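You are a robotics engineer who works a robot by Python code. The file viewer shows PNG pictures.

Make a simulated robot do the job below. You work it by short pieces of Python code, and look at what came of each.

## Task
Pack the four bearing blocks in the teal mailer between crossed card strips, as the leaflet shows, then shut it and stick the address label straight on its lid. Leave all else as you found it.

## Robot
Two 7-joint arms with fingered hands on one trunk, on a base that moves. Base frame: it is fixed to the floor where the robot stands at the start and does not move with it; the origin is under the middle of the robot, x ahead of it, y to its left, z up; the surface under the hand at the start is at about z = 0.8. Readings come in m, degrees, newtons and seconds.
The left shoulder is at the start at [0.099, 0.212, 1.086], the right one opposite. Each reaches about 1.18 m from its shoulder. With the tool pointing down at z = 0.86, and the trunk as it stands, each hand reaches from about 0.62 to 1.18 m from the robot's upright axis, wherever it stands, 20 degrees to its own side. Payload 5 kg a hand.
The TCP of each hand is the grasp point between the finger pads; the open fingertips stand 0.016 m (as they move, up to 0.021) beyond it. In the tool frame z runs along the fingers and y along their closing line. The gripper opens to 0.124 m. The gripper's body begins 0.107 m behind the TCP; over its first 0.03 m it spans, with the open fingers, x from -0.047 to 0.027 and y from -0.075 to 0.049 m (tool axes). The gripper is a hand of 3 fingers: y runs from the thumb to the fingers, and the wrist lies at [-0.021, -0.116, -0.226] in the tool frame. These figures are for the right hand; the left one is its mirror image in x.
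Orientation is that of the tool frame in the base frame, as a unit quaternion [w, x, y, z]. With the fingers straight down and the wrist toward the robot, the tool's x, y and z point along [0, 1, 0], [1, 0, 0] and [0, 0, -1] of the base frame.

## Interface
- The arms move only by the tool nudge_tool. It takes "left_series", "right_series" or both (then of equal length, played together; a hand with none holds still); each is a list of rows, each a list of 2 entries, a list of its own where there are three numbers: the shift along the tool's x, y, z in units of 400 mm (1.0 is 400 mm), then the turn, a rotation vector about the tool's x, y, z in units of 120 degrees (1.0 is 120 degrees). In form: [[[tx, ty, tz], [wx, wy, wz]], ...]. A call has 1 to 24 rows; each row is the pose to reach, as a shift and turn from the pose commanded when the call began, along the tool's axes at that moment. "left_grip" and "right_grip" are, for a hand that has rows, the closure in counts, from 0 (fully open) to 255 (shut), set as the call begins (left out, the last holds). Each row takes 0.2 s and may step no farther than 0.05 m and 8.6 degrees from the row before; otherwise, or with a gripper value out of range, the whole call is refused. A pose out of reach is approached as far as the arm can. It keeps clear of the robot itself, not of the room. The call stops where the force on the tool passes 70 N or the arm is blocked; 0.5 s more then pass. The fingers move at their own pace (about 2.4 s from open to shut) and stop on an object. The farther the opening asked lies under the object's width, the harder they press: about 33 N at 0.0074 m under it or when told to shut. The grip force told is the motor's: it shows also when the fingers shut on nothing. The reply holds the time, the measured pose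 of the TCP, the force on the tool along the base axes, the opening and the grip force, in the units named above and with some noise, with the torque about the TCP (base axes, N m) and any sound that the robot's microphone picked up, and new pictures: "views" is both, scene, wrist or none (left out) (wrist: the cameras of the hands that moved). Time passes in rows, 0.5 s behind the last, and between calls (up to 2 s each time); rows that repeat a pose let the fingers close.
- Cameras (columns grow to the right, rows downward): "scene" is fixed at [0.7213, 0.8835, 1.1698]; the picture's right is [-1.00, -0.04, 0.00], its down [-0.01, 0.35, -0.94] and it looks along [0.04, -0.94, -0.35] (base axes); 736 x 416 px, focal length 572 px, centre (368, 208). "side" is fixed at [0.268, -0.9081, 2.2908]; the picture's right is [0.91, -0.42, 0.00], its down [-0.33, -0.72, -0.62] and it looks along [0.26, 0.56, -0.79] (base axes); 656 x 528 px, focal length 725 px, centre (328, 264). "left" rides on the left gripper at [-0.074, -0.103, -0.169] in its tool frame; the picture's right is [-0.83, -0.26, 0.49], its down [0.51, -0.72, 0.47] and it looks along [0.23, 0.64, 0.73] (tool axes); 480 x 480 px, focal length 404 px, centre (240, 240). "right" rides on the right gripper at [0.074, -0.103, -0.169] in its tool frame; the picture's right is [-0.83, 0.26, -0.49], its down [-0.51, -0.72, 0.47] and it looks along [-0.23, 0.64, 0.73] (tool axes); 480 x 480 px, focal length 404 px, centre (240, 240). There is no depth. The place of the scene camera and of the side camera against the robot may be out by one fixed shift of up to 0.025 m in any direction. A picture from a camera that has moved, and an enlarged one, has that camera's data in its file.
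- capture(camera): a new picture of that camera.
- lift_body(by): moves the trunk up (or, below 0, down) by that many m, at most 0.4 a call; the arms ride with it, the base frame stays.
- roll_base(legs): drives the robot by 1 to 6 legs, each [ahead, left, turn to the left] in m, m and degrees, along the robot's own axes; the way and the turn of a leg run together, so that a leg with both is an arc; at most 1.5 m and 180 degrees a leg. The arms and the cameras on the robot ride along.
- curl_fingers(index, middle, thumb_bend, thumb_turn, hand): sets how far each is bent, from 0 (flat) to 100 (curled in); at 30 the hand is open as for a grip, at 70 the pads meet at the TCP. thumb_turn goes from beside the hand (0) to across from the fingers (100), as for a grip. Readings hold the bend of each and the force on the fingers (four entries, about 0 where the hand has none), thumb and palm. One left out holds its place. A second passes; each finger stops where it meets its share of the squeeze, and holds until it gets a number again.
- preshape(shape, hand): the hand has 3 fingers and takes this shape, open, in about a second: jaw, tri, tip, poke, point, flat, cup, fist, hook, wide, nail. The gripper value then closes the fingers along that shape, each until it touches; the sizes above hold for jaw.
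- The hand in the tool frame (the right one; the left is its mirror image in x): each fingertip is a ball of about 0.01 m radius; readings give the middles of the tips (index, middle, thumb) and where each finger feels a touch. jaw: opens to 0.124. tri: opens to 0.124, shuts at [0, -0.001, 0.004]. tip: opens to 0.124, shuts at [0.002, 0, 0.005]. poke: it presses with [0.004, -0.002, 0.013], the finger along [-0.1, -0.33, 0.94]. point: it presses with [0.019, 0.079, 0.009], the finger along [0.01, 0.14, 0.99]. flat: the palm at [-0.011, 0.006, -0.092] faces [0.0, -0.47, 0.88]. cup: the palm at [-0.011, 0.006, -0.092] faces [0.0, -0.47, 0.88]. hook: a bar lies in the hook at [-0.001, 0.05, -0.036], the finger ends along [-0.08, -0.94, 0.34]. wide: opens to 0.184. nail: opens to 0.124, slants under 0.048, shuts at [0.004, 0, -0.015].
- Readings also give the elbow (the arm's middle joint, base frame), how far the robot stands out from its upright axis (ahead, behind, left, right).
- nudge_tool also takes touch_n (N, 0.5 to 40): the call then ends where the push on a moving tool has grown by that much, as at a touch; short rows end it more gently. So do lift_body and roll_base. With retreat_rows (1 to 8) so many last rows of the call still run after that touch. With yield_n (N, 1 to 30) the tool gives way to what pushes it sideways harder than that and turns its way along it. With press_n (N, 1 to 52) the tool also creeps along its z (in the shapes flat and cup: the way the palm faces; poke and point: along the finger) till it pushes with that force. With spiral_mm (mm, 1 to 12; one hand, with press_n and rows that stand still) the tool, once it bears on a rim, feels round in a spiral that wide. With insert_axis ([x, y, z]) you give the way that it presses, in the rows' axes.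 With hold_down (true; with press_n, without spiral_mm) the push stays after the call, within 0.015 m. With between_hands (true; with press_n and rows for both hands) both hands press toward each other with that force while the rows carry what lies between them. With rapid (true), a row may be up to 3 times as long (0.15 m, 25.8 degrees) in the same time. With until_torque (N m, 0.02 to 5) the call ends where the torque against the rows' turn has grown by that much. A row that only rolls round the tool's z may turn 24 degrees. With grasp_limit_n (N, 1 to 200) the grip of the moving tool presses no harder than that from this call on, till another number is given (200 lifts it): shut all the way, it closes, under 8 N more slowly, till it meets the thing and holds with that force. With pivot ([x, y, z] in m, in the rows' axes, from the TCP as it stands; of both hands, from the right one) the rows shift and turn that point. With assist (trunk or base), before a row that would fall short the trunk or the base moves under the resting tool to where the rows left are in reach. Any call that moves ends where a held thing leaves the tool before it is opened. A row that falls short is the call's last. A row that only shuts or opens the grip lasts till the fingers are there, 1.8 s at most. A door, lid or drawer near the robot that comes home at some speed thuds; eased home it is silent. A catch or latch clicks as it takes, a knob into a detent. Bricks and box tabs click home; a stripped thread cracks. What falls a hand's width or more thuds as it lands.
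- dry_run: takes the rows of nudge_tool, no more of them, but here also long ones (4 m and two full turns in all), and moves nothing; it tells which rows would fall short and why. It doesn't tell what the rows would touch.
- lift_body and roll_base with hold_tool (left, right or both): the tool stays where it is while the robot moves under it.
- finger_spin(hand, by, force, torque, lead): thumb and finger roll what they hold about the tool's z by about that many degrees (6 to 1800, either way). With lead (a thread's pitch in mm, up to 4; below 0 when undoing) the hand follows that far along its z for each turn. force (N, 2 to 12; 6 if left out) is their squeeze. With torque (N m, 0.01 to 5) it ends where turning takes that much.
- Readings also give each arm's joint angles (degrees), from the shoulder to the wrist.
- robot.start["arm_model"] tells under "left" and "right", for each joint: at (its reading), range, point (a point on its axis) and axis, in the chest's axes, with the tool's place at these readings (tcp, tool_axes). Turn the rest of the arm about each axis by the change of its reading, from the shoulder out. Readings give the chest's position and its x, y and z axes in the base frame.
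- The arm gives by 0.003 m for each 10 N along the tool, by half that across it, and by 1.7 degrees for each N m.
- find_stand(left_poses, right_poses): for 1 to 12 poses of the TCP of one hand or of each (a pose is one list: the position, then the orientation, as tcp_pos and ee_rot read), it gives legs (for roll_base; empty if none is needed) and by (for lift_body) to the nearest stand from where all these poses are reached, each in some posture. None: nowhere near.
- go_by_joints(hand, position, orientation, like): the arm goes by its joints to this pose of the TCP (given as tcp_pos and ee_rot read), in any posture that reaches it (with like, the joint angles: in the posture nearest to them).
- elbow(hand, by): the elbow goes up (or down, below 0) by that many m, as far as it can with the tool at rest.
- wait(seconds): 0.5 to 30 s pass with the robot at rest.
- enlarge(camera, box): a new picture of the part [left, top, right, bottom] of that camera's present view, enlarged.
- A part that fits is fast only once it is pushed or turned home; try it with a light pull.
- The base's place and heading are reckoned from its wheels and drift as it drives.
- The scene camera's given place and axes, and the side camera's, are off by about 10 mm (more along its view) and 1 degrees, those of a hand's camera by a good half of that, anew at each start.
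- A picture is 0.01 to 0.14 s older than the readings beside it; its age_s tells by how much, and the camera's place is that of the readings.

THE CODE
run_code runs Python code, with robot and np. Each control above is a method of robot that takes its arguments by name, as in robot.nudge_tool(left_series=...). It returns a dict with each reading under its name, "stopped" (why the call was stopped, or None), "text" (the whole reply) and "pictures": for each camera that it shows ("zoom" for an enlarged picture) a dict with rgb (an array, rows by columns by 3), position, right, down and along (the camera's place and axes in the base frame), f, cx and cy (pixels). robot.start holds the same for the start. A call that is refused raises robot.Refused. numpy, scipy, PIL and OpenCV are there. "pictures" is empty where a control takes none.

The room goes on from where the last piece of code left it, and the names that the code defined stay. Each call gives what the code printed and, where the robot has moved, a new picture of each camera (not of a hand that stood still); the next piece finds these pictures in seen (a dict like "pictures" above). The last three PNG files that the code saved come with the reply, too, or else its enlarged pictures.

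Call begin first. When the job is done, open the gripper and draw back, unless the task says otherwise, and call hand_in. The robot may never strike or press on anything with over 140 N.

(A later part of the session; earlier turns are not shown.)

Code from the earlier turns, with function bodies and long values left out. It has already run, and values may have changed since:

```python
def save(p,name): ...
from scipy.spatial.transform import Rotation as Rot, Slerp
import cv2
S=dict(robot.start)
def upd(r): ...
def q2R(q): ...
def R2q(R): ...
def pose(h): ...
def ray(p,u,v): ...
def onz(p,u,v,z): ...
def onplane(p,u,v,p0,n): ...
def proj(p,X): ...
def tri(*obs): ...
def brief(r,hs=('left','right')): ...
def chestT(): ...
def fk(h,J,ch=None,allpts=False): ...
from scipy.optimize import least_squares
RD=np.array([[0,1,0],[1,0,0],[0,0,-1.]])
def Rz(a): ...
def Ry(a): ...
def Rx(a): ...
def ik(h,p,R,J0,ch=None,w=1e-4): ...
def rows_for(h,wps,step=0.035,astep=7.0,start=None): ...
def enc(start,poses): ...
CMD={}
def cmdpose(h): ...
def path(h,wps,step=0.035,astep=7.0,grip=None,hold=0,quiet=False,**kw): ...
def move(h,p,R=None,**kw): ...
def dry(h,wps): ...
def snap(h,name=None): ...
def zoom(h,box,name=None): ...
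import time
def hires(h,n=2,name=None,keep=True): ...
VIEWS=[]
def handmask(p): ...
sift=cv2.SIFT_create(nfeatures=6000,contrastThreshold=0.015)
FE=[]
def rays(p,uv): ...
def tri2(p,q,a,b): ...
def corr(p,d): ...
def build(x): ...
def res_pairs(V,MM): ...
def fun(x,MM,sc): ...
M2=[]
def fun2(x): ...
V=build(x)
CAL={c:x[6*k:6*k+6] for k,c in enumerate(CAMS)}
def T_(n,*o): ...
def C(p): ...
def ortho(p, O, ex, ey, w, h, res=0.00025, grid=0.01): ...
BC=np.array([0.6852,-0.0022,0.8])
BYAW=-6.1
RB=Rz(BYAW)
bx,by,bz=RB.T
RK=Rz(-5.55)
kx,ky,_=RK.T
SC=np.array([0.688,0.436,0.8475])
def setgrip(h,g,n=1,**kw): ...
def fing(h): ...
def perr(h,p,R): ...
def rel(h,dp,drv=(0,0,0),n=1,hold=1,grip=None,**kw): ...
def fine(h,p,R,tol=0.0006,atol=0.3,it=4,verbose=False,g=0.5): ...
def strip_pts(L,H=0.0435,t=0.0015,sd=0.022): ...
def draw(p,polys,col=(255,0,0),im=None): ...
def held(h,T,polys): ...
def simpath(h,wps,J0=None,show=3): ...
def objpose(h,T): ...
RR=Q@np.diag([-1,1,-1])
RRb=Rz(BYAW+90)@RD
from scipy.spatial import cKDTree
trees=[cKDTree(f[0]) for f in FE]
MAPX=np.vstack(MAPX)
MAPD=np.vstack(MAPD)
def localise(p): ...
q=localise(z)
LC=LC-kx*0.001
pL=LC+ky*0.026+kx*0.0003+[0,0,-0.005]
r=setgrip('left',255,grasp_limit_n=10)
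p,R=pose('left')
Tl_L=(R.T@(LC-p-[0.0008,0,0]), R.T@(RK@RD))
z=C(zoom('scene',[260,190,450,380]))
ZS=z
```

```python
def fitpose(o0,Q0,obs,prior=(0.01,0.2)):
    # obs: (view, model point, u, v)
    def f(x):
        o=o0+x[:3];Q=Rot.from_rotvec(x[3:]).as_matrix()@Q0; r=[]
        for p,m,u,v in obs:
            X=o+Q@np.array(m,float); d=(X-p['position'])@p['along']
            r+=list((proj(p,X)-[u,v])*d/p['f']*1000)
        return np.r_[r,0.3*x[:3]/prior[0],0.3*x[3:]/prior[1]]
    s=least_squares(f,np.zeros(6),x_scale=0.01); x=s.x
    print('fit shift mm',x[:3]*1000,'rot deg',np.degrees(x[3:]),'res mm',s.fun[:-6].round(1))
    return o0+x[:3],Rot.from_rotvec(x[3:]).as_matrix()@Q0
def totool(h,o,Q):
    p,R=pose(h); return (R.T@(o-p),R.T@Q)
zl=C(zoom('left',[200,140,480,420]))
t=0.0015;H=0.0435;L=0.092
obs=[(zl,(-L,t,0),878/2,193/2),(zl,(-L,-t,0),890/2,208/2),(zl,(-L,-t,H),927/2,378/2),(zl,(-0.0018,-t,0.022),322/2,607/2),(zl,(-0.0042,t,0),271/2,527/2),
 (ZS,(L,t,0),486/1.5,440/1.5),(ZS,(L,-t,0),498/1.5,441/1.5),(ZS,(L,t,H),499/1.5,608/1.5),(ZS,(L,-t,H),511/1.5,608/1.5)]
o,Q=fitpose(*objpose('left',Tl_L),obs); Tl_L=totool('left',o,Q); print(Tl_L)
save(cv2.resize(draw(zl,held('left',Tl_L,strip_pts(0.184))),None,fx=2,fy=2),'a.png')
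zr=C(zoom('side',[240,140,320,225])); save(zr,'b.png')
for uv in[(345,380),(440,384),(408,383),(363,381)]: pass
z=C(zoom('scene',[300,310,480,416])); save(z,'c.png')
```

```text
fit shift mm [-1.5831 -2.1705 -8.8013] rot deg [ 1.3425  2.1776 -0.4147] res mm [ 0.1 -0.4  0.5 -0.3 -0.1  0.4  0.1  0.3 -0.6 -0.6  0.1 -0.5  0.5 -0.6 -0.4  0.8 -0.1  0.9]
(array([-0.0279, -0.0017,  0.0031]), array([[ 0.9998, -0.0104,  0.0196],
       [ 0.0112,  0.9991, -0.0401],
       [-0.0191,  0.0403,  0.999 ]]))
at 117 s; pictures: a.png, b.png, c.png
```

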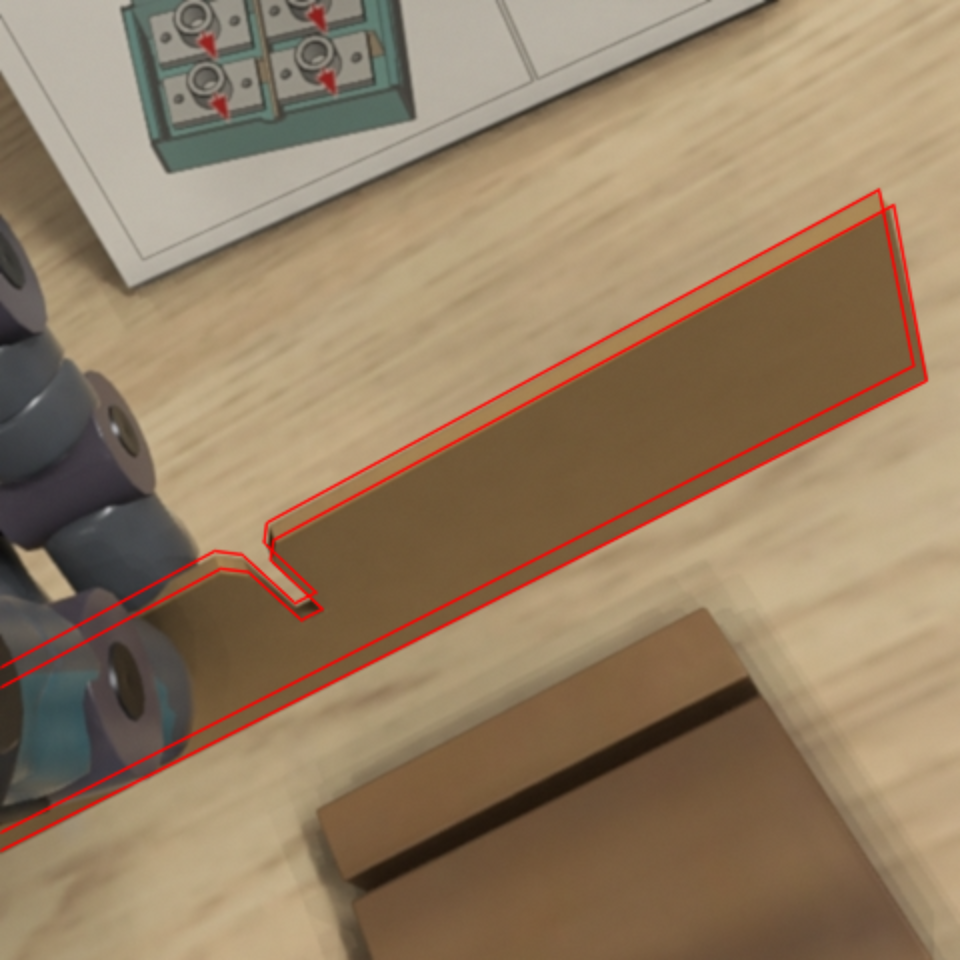

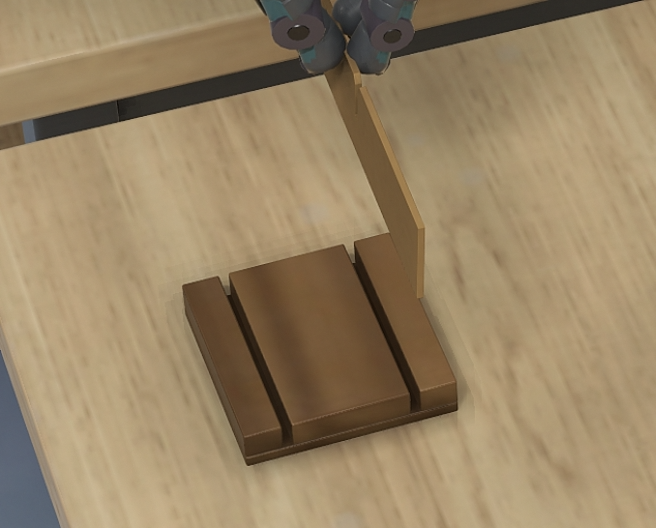

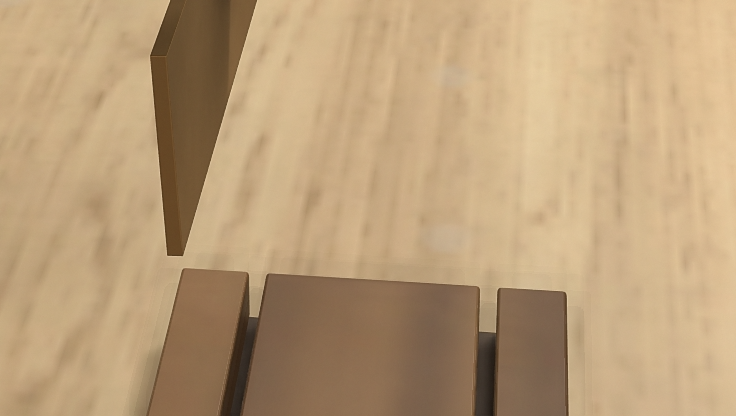

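```python
a1,_=tri((z,248,271),(zr,420,391)); a2,_=tri((z,267,273),(zr,409,394)); print(a1,a2,(a1-LC)@RK,(a2-LC)@RK)
for u,v in((345,245),(355,242)): print((onz(zr,u,v,0.819)-LC)@RK)
for u,v in((706,608),(755,677),(762,694),(345,877),(356,900)): print((onz(zl,u/2,v/2,0.819)-LC)@RK)
def tool_for(T,o,Q):
    R=Q@T[1].T; return o-R@T[0],R
pt,Rt=tool_for(Tl_L,LC+[0,0,0.024],RK@RD)
move('left',pt,Rt,step=0.015,hold=2); print(fine('left',pt,Rt)); fing('left')
z=C(zoom('scene',[300,310,480,416])); save(draw(z,held('left',Tl_L,strip_pts(0.184))),'b.png')
zl=C(zoom('left',[200,140,480,420])); save(cv2.resize(draw(zl,held('left',Tl_L,strip_pts(0.184))),None,fx=2,fy=2),'a.png')
```

```text
[0.7439 0.3809 0.8204] [0.7388 0.3814 0.8202] [ 0.0019 -0.0495 -0.0271] [-0.0031 -0.0494 -0.0273]
[-0.0031  0.0502 -0.0285]
[ 0.0018  0.0505 -0.0285]
[ 0.0188 -0.0497 -0.0285]
[ 0.0011 -0.0506 -0.0285]
[-0.0026 -0.0499 -0.0285]
[ 0.002   0.0488 -0.0285]
[-0.0035  0.0483 -0.0285]
t=118.9 stopped=None
left: p=[0.7526 0.4595 0.8739] q=[0.021 0.739 0.673 0.009] F=[-0.2, -0.4, -0.4] w=0.0 gf=10.1 J=[63.4, 67.3, -49.8, 96.9, 57.4, -48.1, 24.9] elb=[0.2114, 0.641, 1.1414]
[ 0.0007 -0.0007  0.    ]
left w 0.0 gf 9.8 jaw bend [70.0, 70.0, 70.0, 100.0] tips [[-0.0089, 0.0069, 0.0046], [0.015, 0.0097, 0.0041], [-0.0005, -0.0112, 0.003]] ff [6.3, 2.8, 0.0, 0.0, 9.2, 0.0]
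at 122 s; pictures: scene, left, side, b.png, a.png
```

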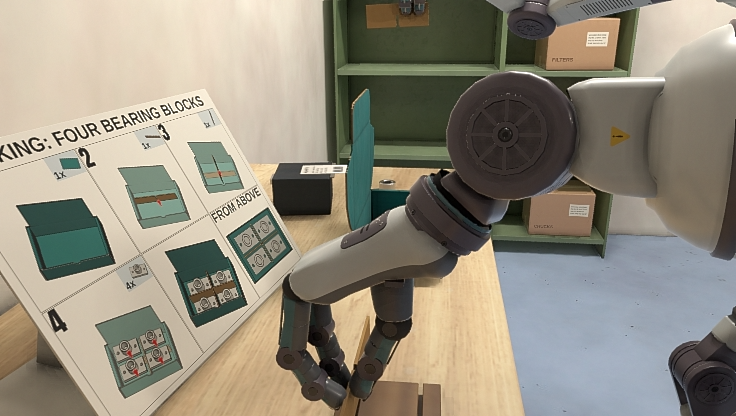

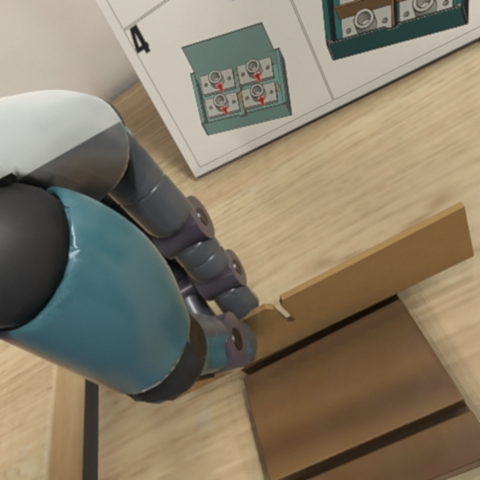

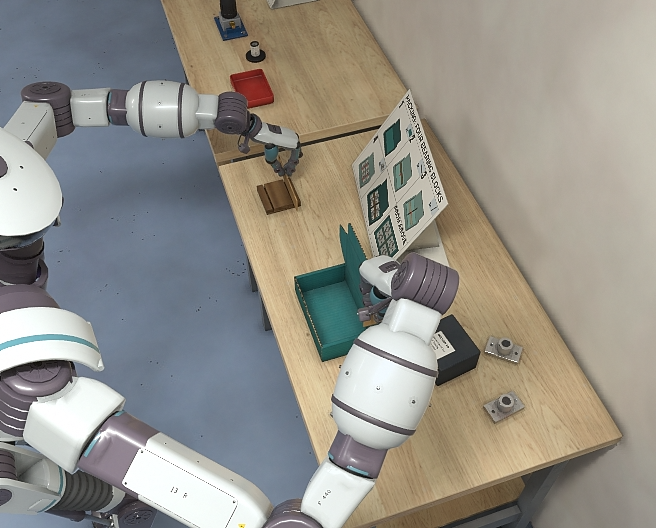

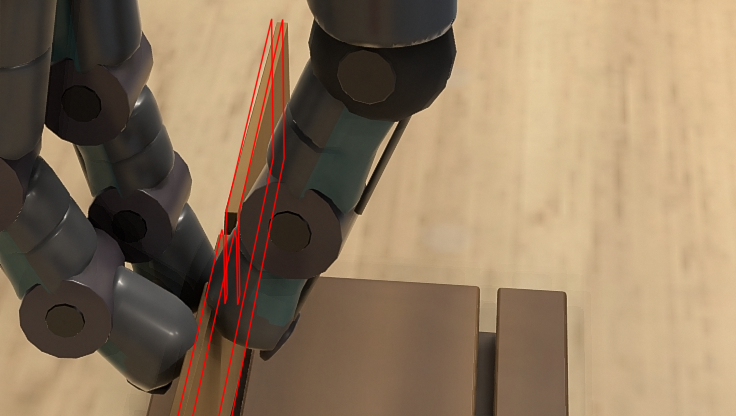

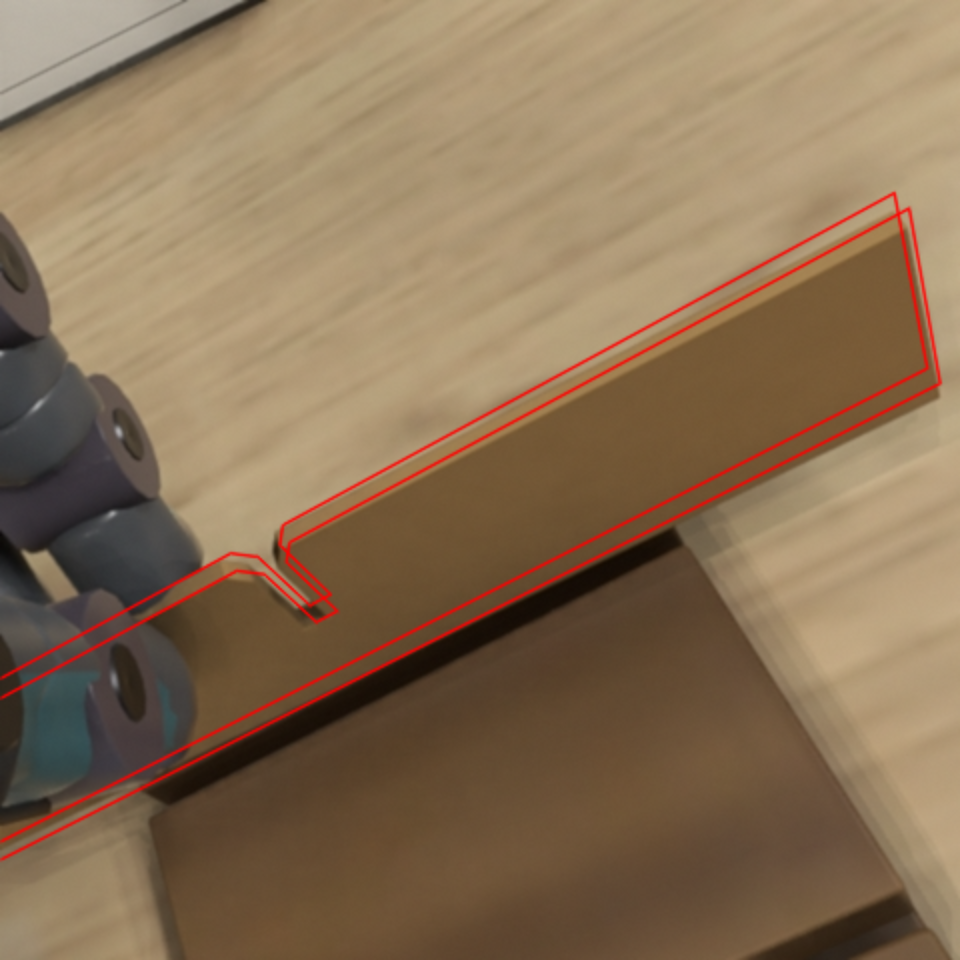

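```python
r=move('left',pt+[0,0,-0.024],Rt,step=0.003,hold=1,touch_n=2.5); fing('left')
z=C(zoom('scene',[300,310,480,416])); save(draw(z,[LC+P@(RK@RD).T for P in strip_pts(0.184)]),'b.png')
zl=C(zoom('left',[200,140,480,420])); save(cv2.resize(draw(zl,[LC+P@(RK@RD).T for P in strip_pts(0.184)]),None,fx=2,fy=2),'a.png')
```

```text
t=123.5 stopped=stopped in row 6 (left hand): the force on the tool changed by as much as was asked; the commanded pose now lies on the row's line, as far along as the tool got
left: p=[0.7502 0.4584 0.8638] q=[0.022 0.736 0.676 0.009] F=[-0.1, -0.4, 0.6] w=0.0 gf=10.0 J=[62.6, 67.0, -49.8, 96.8, 56.2, -47.7, 26.0] elb=[0.2133, 0.6411, 1.1374]
left w 0.0 gf 10.0 jaw bend [70.0, 70.0, 69.0, 100.0] tips [[-0.0089, 0.0069, 0.0046], [0.015, 0.0097, 0.0041], [-0.001, -0.0106, 0.0033]] ff [6.4, 2.7, 0.0, 0.1, 9.1, 0.0]
at 124 s; pictures: scene, left, side, b.png, a.png
```

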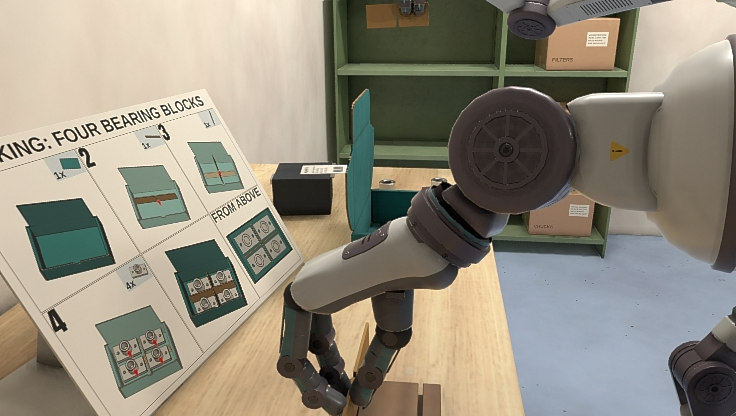

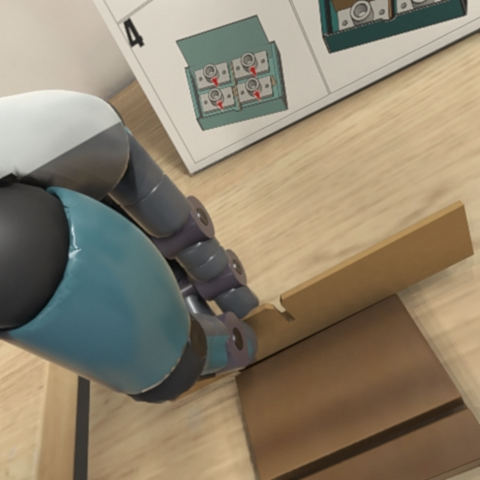

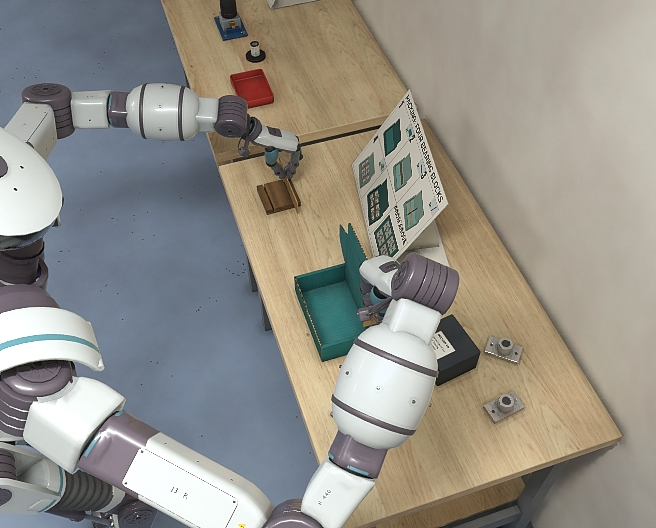

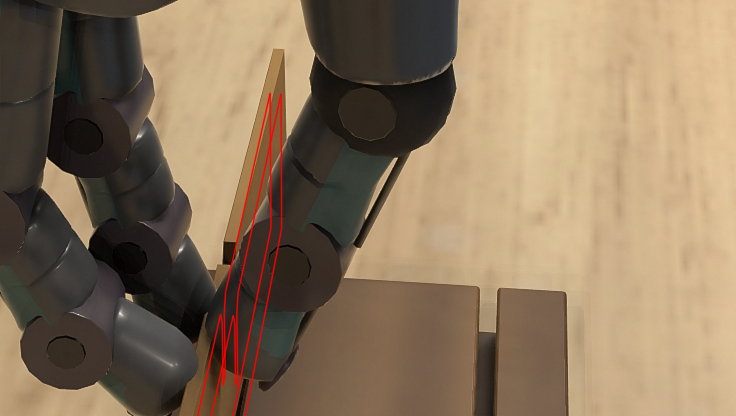

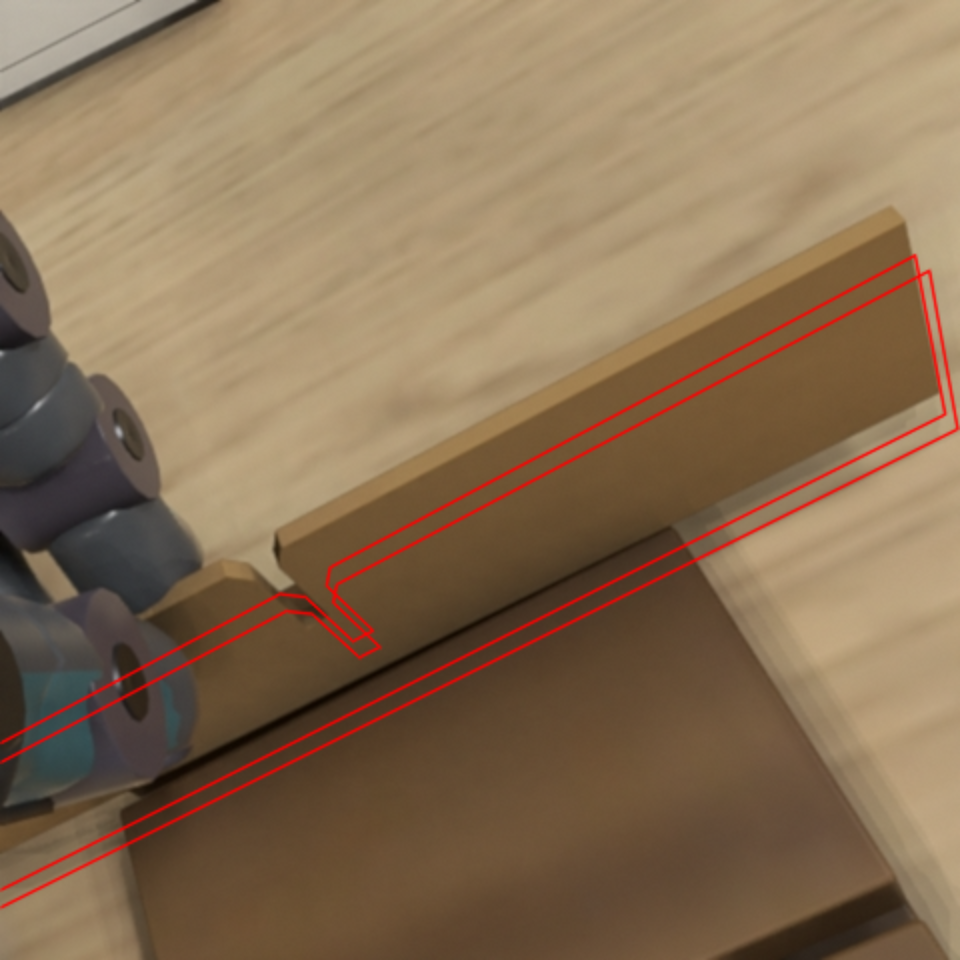

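```python
zl2=C(zoom('left',[220,260,420,460]))
zs2=C(zoom('side',[262,160,312,220])); save(zs2,'b.png')
save(ortho(zl2,[LC[0],LC[1],0.8202],-ky,kx,0.2,0.05,0.0002),'a.png')
obs=[(zl,(-L,t,0),892/2,207/2),(zl,(-L,-t,0),905/2,223/2),(zl,(-L,-t,H),938/2,394/2),(zl,(-0.0042,t,0),275/2,531/2),(zl,(0.0042,t,0),221/2,561/2),
 (z,(-L,t,0),273,49),(z,(-L,-t,0),284,49),(z,(-0.0042,t,0),224,242),(z,(-0.0042,-t,0),236,242),(z,(0.0042,t,0),217,265)]
o,Q=fitpose(*objpose('left',Tl_L),obs)
for a in(-0.05,0.05): print((o+Q@[a,0,H]-LC)@RK)
```

```text
fit shift mm [0.5851 1.713  1.8128] rot deg [ 0.0698  0.067  -0.8531] res mm [ 0.  -0.5  0.2 -0.5  0.1 -0.  -0.4 -0.  -0.2 -0.4  0.2  0.2  0.2  0.4 -0.   0.2  0.1  0.4  0.3 -0.1]
[-0.0006 -0.0477 -0.0283]
[ 0.0008  0.0523 -0.0279]
at 124 s; pictures: b.png, a.png
```

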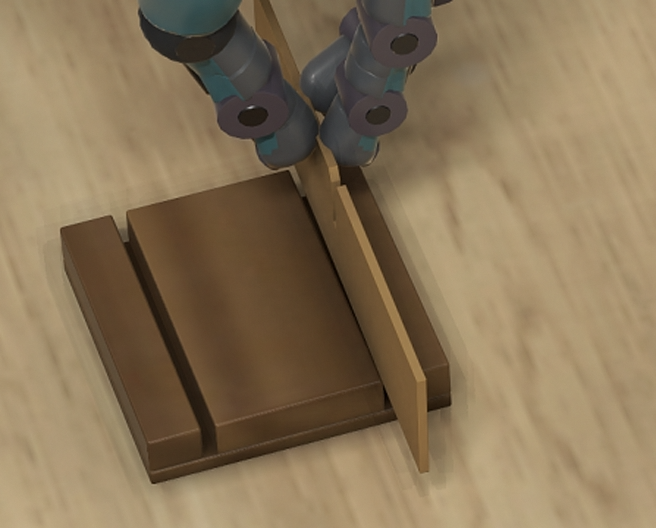

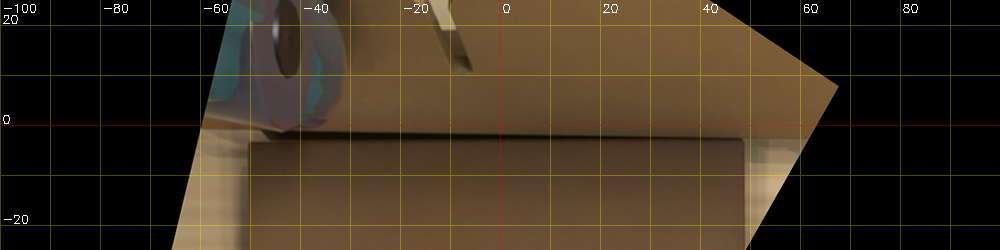

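```python
Tl_L=totool('left',o,Q)
def relpath(h,wps,grip=None,**kw):
    # wps: list of (dp(base), drv deg(base)) cumulative from the commanded pose
    q,Q=pose(h)
    rows=[[(Q.T@np.array(dp,float)/0.4).tolist(),(Q.T@np.array(dr,float)/120).tolist()] for dp,dr in wps]
    a={h+'_series':rows}
    if grip is not None: a[h+'_grip']=int(grip)
    CMD[h]=None
    r=upd(robot.nudge_tool(**a,**kw)); brief(r,(h,)); return r
d=-kx*0.001
r=relpath('left',[(d+[0,0,0.001],[0,0,0.7])]*2+[(d+[0,0,-0.002*i],[0,0,0.7]) for i in range(1,9)],touch_n=2.5); fing('left')
zl2=C(zoom('left',[220,260,420,460]))
save(ortho(zl2,[LC[0],LC[1],0.8202],-ky,kx,0.2,0.05,0.0002),'a.png')
```

```text
t=126.3 stopped=stopped in row 10 (left hand): the force on the tool changed by as much as was asked; the commanded pose now lies on the row's line, as far along as the tool got
left: p=[0.7497 0.4571 0.8517] q=[0.022 0.733 0.68  0.009] F=[0.6, -0.2, 0.5] w=0.0 gf=9.9 J=[61.5, 66.5, -49.8, 96.3, 54.8, -46.8, 27.0] elb=[0.2116, 0.6387, 1.1313]
left w 0.0 gf 9.9 jaw bend [70.0, 70.0, 70.0, 100.0] tips [[-0.0089, 0.0069, 0.0046], [0.015, 0.0097, 0.0041], [-0.001, -0.0106, 0.0033]] ff [6.6, 2.6, 0.1, 0.0, 9.1, 0.1]
at 126 s; pictures: scene, left, side, a.png
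```

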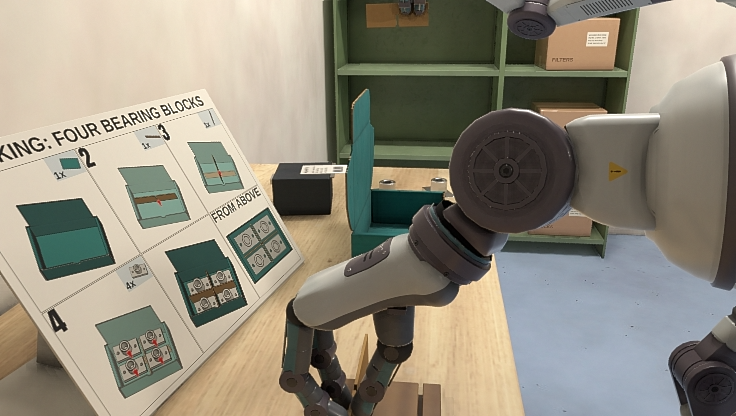

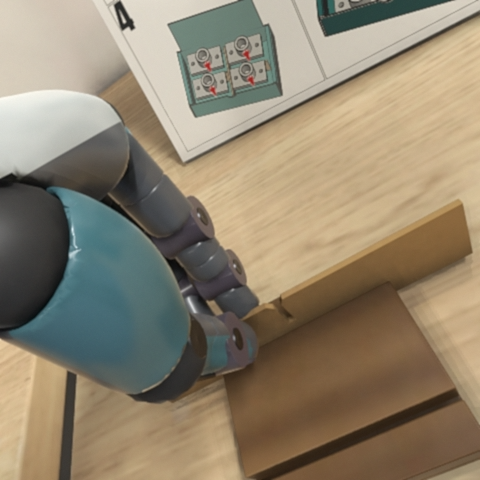

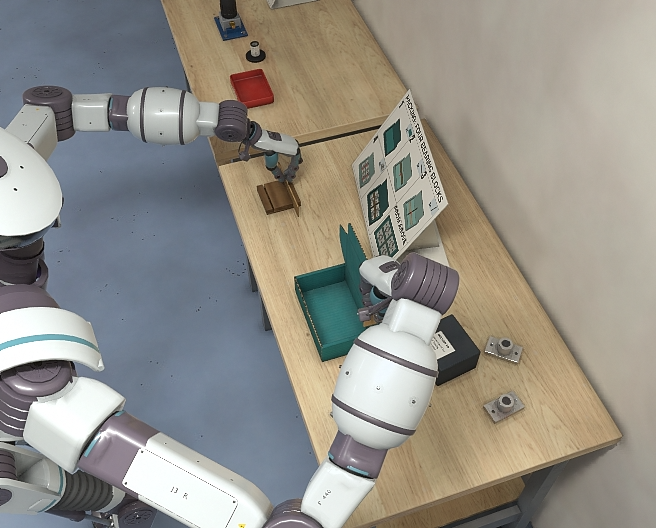

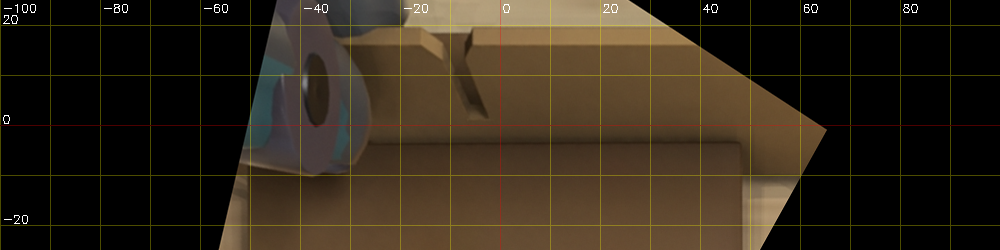

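```python
setgrip('left',212)
LC2=LC-kx*0.0006+ky*0.0022
Rg=Rz(0.8)@RK@RD
pL=LC2+ky*0.026+kx*0.0005+[0,0,-0.0085]
move('left',pL,Rg,step=0.004,hold=2,touch_n=4); print(fine('left',pL,Rg,tol=0.0008))
r=setgrip('left',255,grasp_limit_n=14); brief(r,('left',)); fing('left')
Tl_L=totool('left',LC2,RK@RD); print(Tl_L)
zl=C(zoom('left',[200,140,480,420])); save(cv2.resize(draw(zl,held('left',Tl_L,strip_pts(0.184))),None,fx=2,fy=2),'a.png')
relpath('left',[([0,0,0.002*i],[0,0,0]) for i in range(1,12)]); fing('left')
zl=C(zoom('left',[200,140,480,420])); save(cv2.resize(draw(zl,held('left',Tl_L,strip_pts(0.184))),None,fx=2,fy=2),'b.png')
```

```text
t=129.1 stopped=None
left: p=[0.7494 0.4581 0.8391] q=[0.002 0.737 0.675 0.   ] F=[0.5, -0.1, -0.4] w=0.0222 gf=0.0 J=[62.3, 65.2, -50.6, 94.5, 55.9, -48.8, 24.7] elb=[0.2197, 0.6321, 1.1263]
[0.0003 0.0002 0.0001]
t=132.8 stopped=None
left: p=[0.749  0.4581 0.8388] q=[ 0.001  0.737  0.676 -0.001] F=[-0.7, -0.2, 0.2] w=0.0 gf=13.9 J=[62.2, 65.2, -50.5, 94.6, 55.9, -48.7, 24.7] elb=[0.221, 0.6382, 1.125]
left w 0.0 gf 13.9 jaw bend [70.0, 70.0, 70.0, 100.0] tips [[-0.0082, 0.0089, 0.0052], [0.0155, 0.01, 0.0049], [0.0002, -0.0096, 0.0031]] ff [5.9, 4.3, 0.0, 0.1, 10.3, 0.0]
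(array([-0.0257, -0.0004, -0.0086]), array([[ 0.9999, -0.0106,  0.0028],
       [ 0.0106,  0.9999, -0.0001],
       [-0.0028,  0.0002,  1.    ]]))
t=135.4 stopped=None
left: p=[0.7503 0.4589 0.8606] q=[ 0.001  0.737  0.676 -0.001] F=[-0.9, 0.5, 0.1] w=0.0 gf=14.0 J=[63.2, 65.9, -49.7, 95.8, 56.9, -50.6, 24.6] elb=[0.2211, 0.6359, 1.1336]
left w 0.0 gf 14.0 jaw bend [70.0, 70.0, 70.0, 100.0] tips [[-0.0089, 0.009, 0.0048], [0.0155, 0.01, 0.0049], [0.0002, -0.0096, 0.0031]] ff [8.0, 4.8, 0.1, 0.0, 12.7, 0.0]
at 135 s; pictures: scene, left, side, a.png, b.png
```

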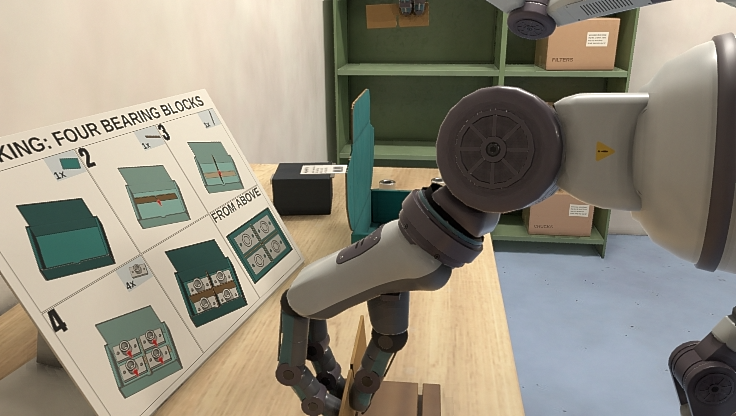

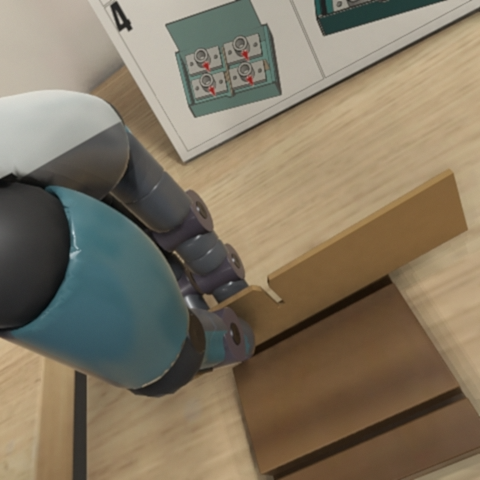

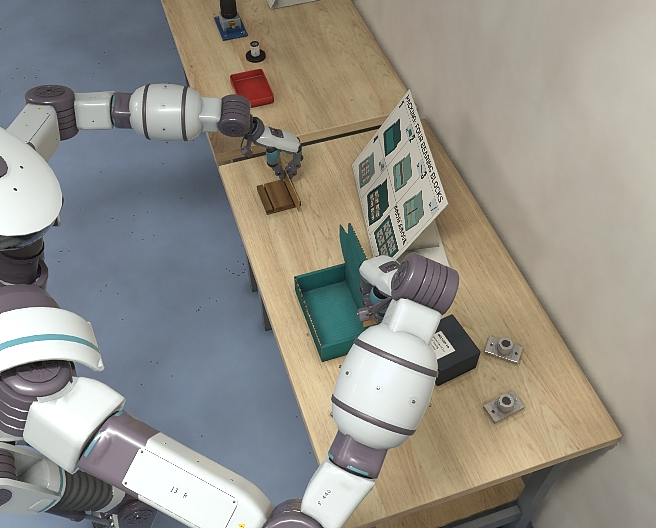

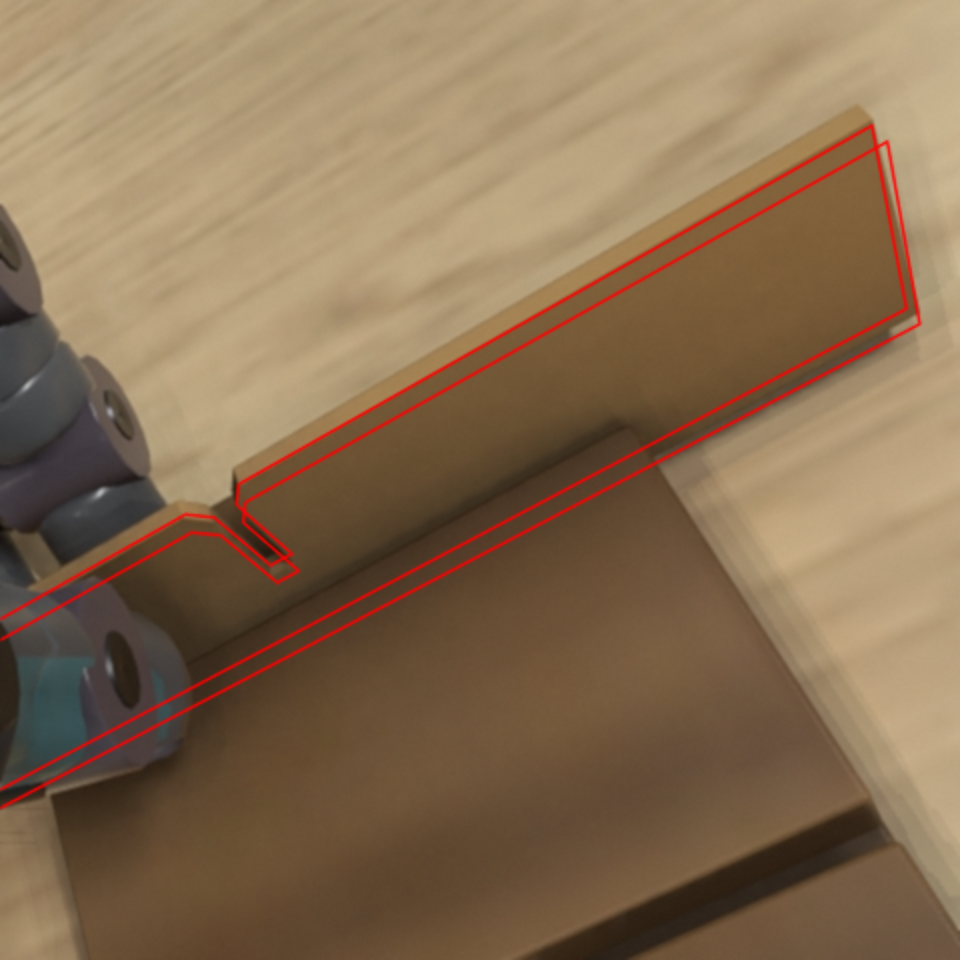

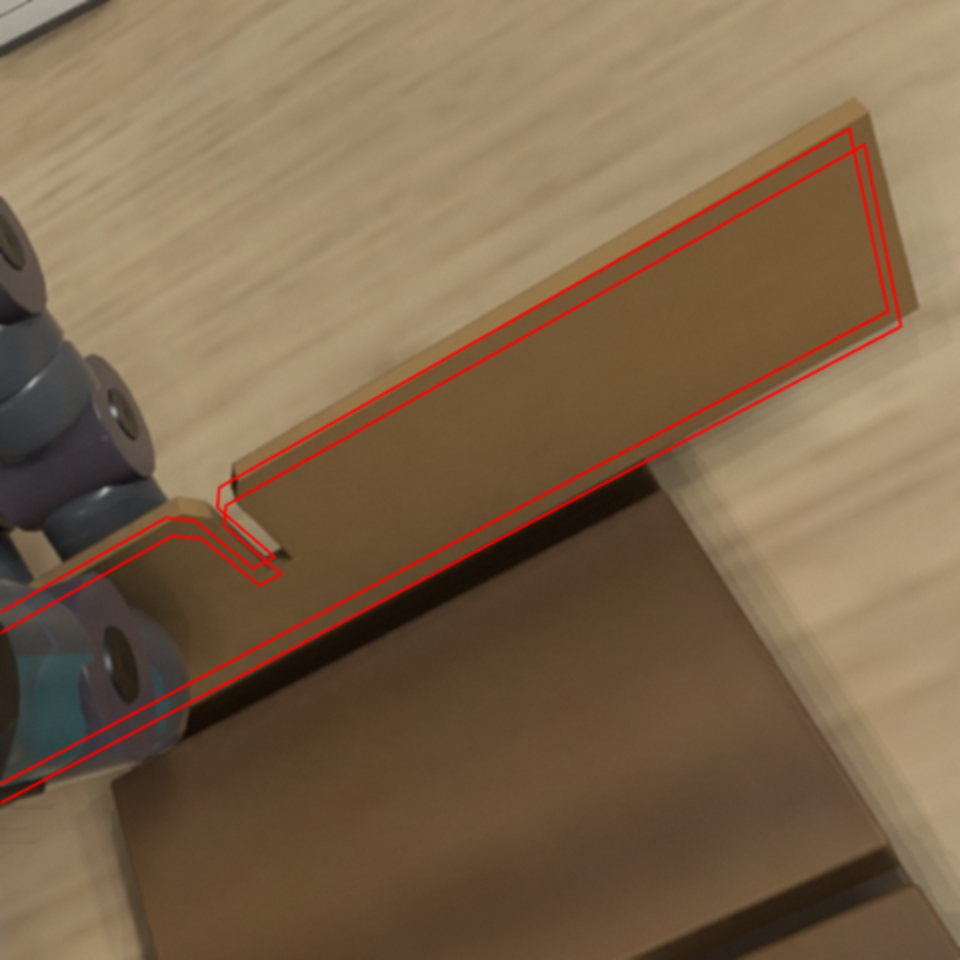

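```python
def mount(p):
    tp,tR=p['tcp']; return tR.T@(np.array(p['position'])-tp), tR.T@np.array([p['right'],p['down'],p['along']]).T
for p in VIEWS[:14]: print(p['cam'],mount(p)[0])
print(S['left_tcp_pos'])
for i in range(3):
    r=robot.capture(camera='left'); print(r['pictures']['left']['position'], list(r.keys()))
    upd(robot.wait(seconds=0.5)); print(S['left_tcp_pos'],S['left_ee_rot'])
```

```text
left [-0.0743 -0.1016 -0.1686]
left [-0.0744 -0.1036 -0.1693]
left [-0.0744 -0.1032 -0.1695]
left [-0.0741 -0.1011 -0.1692]
left [-0.0737 -0.1015 -0.168 ]
left [-0.0735 -0.1014 -0.1683]
left [-0.0721 -0.1039 -0.1686]
right [ 0.0739 -0.1045 -0.1689]
right [ 0.0753 -0.1027 -0.1697]
right [ 0.0742 -0.1047 -0.1704]
right [ 0.0728 -0.1034 -0.1684]
right [ 0.0728 -0.1034 -0.1694]
right [ 0.0741 -0.1037 -0.1688]
right [ 0.0736 -0.104  -0.1683]
[0.7503, 0.4589, 0.8606]
[0.6402 0.394  1.0289] ['stopped', 'text', 'taken', 'pictures']
[0.7504, 0.4588, 0.8605] [0.001, 0.737, 0.676, -0.001]
[0.6402 0.394  1.0288] ['stopped', 'text', 'taken', 'pictures']
[0.7503, 0.4588, 0.8605] [0.001, 0.737, 0.676, -0.001]
[0.6402 0.394  1.0288] ['stopped', 'text', 'taken', 'pictures']
[0.7503, 0.4588, 0.8604] [0.001, 0.737, 0.676, -0.001]
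at 137 s; pictures: scene, side
```

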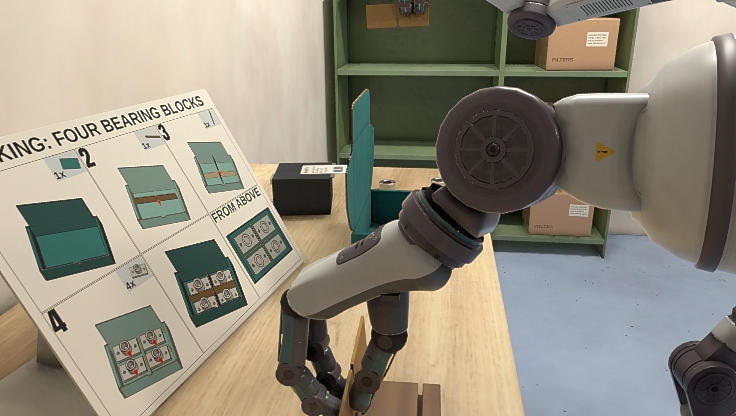

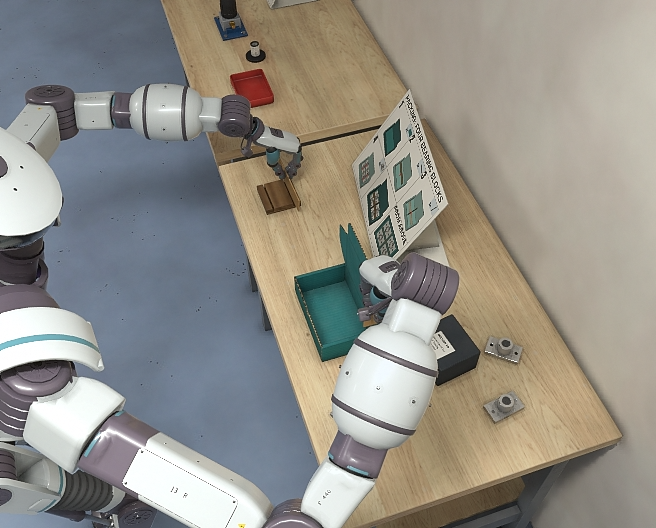

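```python
MNT={}
for h,sg in(('left',-1),('right',1)):
    ms=[mount(p) for p in VIEWS[:14] if p['cam']==h]
    MNT[h]=(np.array([sg*0.074,-0.103,-0.169]),Rot.from_matrix([m[1] for m in ms]).mean().as_matrix()); print(MNT[h][1])
def tcp_from(p):
    h=p['cam']; Rc=np.array([p['right'],p['down'],p['along']]).T; R=Rot.from_matrix(Rc@MNT[h][1].T).as_matrix()
    return np.array(p['position'])-R@MNT[h][0],R
def cpose(h):
    p=dict(robot.capture(camera=h)['pictures'][h]); p['cam']=h; return tcp_from(p)
t0=time.time(); a,A=cpose('left'); print(time.time()-t0)
for d in([0,0,0.02],[0,0,0.02],[0.001,0,0],[0,0.001,0],[0,0,0.02],[0,-0.02,0.02]):
    s0=pose('left')[0]; rel('left',d,n=2); b,B=cpose('left'); print((b-a-d)*1000,np.degrees(Rot.from_matrix(B@A.T).as_rotvec()),(pose('left')[0]-s0-d)*1000); a,A=b,B
```

```text
[[-0.8303  0.5069  0.2315]
 [-0.2615 -0.7213  0.6414]
 [ 0.4921  0.472   0.7315]]
[[-0.8297 -0.5078 -0.2319]
 [ 0.2622 -0.7211  0.6413]
 [-0.4929  0.4713  0.7314]]
0.6389555931091309
[-0.7902  1.0978  0.7349] [ 0.0214 -0.0581 -0.0342] [-2.   0.7  0.4]
[1.0003 0.038  0.235 ] [-0.0184  0.0232  0.2057] [1.2 0.9 1.2]
[-1.3962 -0.7235  0.5389] [-0.0754  0.0927 -0.1581] [-1.5 -1.3 -1.3]
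[ 1.267   1.462  -0.0138] [ 0.1489 -0.1149  0.0643] [ 2.9  0.  -0.2]
[ 0.2156 -0.9474 -0.249 ] [-0.0083  0.0732 -0.1169] [-1.8 -0.1 -1. ]
[-0.053  -2.3112 -1.3473] [-0.121  -0.0988  0.1289] [ 2.4 -0.   0.1]
at 142 s; pictures: scene, left, side
```

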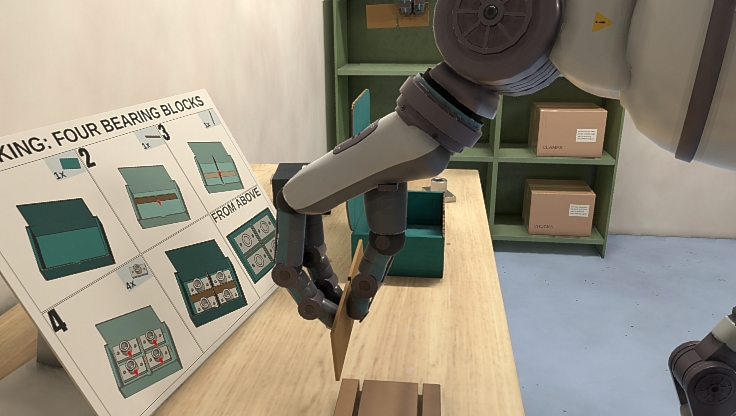

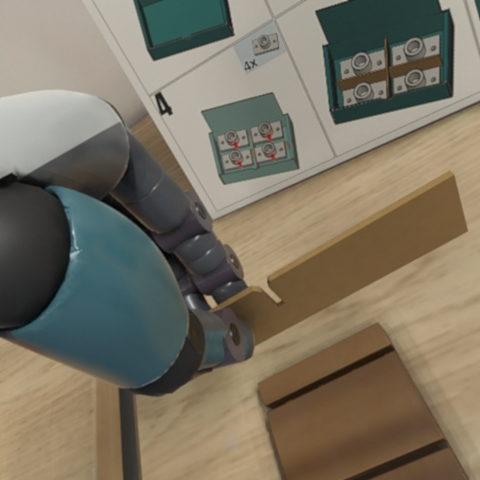

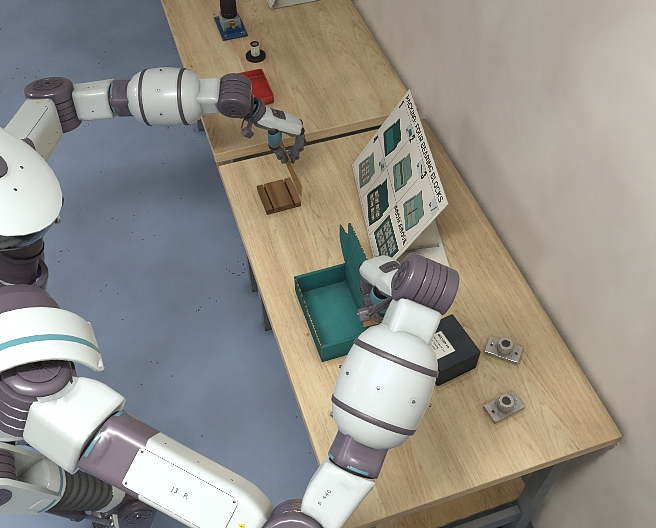

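```python
EST={}
def est_reset(h): p,R=pose(h); EST[h]=[p,R,1]
def est_update(h,p,R,meas=None):
    q,Q=meas if meas is not None else pose(h); n=EST[h][2]
    e=q-p; a=Rot.from_matrix(Q@R.T).as_rotvec()
    if np.linalg.norm(S[h+'_force'])>3 and np.linalg.norm(e)<0.012: EST[h]=[p,R,n]; return
    if np.linalg.norm(e)>0.005 or np.degrees(np.linalg.norm(a))>1.5:
        print('est reset',h,e*1000,np.degrees(a)); EST[h]=[q,Q,1]; return
    n=min(n+1,5); EST[h]=[p+e/n,Rot.from_rotvec(a/n).as_matrix()@R,n]
for h in('left','right'): est_reset(h)
def E(h): return EST[h][0].copy(),EST[h][1].copy()
def cmdpose(h): return E(h)
def run(plans,grips=None,quiet=False,**kw):
    # plans: {hand:[poses]} equal length; played in chunks of 24
    n=len(next(iter(plans.values()))); r=None
    for k in range(0,n,24):
        a={}
        for h,ps in plans.items():
            a[h+'_series']=enc(E(h),ps[k:k+24])
            if grips and grips.get(h) is not None: a[h+'_grip']=int(grips[h])
        r=upd(robot.nudge_tool(**a,**kw))
        for h,ps in plans.items():
            if r['stopped'] or 'press_n' in kw or 'yield_n' in kw: est_reset(h)
            else:
                p,R=ps[k:k+24][-1]
                if np.linalg.norm(p-EST[h][0])>0.08: EST[h][2]=min(EST[h][2],2)
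                if np.linalg.norm(p-EST[h][0])>1e-5 or np.abs(R-EST[h][1]).max()>1e-5: est_update(h,p,R)
        if r['stopped']: break
    if not quiet or r['stopped']: brief(r,tuple(plans))
    return r
def path(h,wps,step=0.035,astep=7.0,grip=None,hold=0,quiet=False,**kw):
    ps=rows_for(h,wps,step,astep,E(h)); ps+=[ps[-1]]*hold
    return run({h:ps},{h:grip},quiet,**kw)
def move(h,p,R=None,**kw): return path(h,[(p,R)],**kw)
def goto(h,p,R,it=2,**kw):
    r=move(h,p,R,**kw)
    for i in range(it):
        if r['stopped']: break
        if np.linalg.norm(E(h)[0]-p)<0.00015: break
        r=move(h,p,R,quiet=True,hold=1)
    return r
def shift(h,d,**kw): p,R=E(h); return move(h,p+np.array(d),R,**kw)
def CE(p):
    # calibrated view, hand camera placed by the filtered pose
    h=p['cam']; q=dict(p)
    if h in EST:
        tp,tR=E(h); q['position']=tp+tR@MNT[h][0]; q['right'],q['down'],q['along']=(tR@MNT[h][1]).T; q['tcp']=(tp,tR)
    return corr(q,CAL[h])
def objpose(h,T): p,R=E(h); return p+R@T[0],R@T[1]
def totool(h,o,Q): p,R=E(h); return (R.T@(o-p),R.T@Q)
def held(h,T,polys): p,R=E(h); return [p+(T[0]+P@T[1].T)@R.T for P in polys]
def B(u,v,z): return np.array([BC[0],BC[1],0])+bx*u+by*v+[0,0,z]
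def toB(X): X=np.array(X); d=(X-[BC[0],BC[1],0])@RB; return d
RBd=RB@RD
move('right',[0.62,-0.28,1.12],Rz(60)@RD)
path('left',[([0.69,0.36,0.96],RBd),(B(-0.025,0.18,0.96),RBd),(B(-0.02,0.026,0.95),RBd)],step=0.03,hold=1)
goto('left',B(-0.006,0.026,0.92),RBd); fing('left')
zl=CE(zoom('left',[200,140,480,420])); save(cv2.resize(draw(zl,held('left',Tl_L,strip_pts(0.184))),None,fx=2,fy=2),'a.png')
zs=CE(zoom('scene',[330,130,470,280])); save(cv2.resize(draw(zs,held('left',Tl_L,strip_pts(0.184))),None,fx=2,fy=2),'b.png')
```

```text
t=143.4 stopped=None
right: p=[ 0.6196 -0.2807  1.1219] q=[0.003 0.258 0.966 0.   ] F=[-0.4, -0.1, 0.0] w=0.0 gf=11.8 J=[74.7, 64.7, -34.8, 115.4, 94.9, -78.5, -17.2] elb=[0.2532, -0.6372, 1.1692]
t=147.4 stopped=None
left: p=[0.6674 0.0254 0.9489] q=[-0.004  0.742  0.67   0.001] F=[-0.3, 0.9, -0.3] w=0.0 gf=13.8 J=[74.8, 33.5, -60.6, 118.8, 31.0, -92.5, 60.3] elb=[0.4, 0.4496, 1.0454]
t=148.2 stopped=None
left: p=[0.6811 0.0246 0.9208] q=[0.004 0.745 0.668 0.002] F=[0.2, 0.8, 0.5] w=0.0 gf=14.1 J=[73.0, 33.5, -61.2, 116.0, 28.9, -88.3, 59.1] elb=[0.3896, 0.4479, 1.0333]
left w 0.0 gf 14.1 jaw bend [70.0, 70.0, 70.0, 100.0] tips [[-0.0087, 0.0088, 0.0044], [0.0146, 0.0103, 0.0044], [0.0002, -0.0096, 0.0031]] ff [8.5, 5.0, 0.0, 0.1, 13.4, 0.0]
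at 149 s; pictures: scene, right, left, side, a.png, b.png
```

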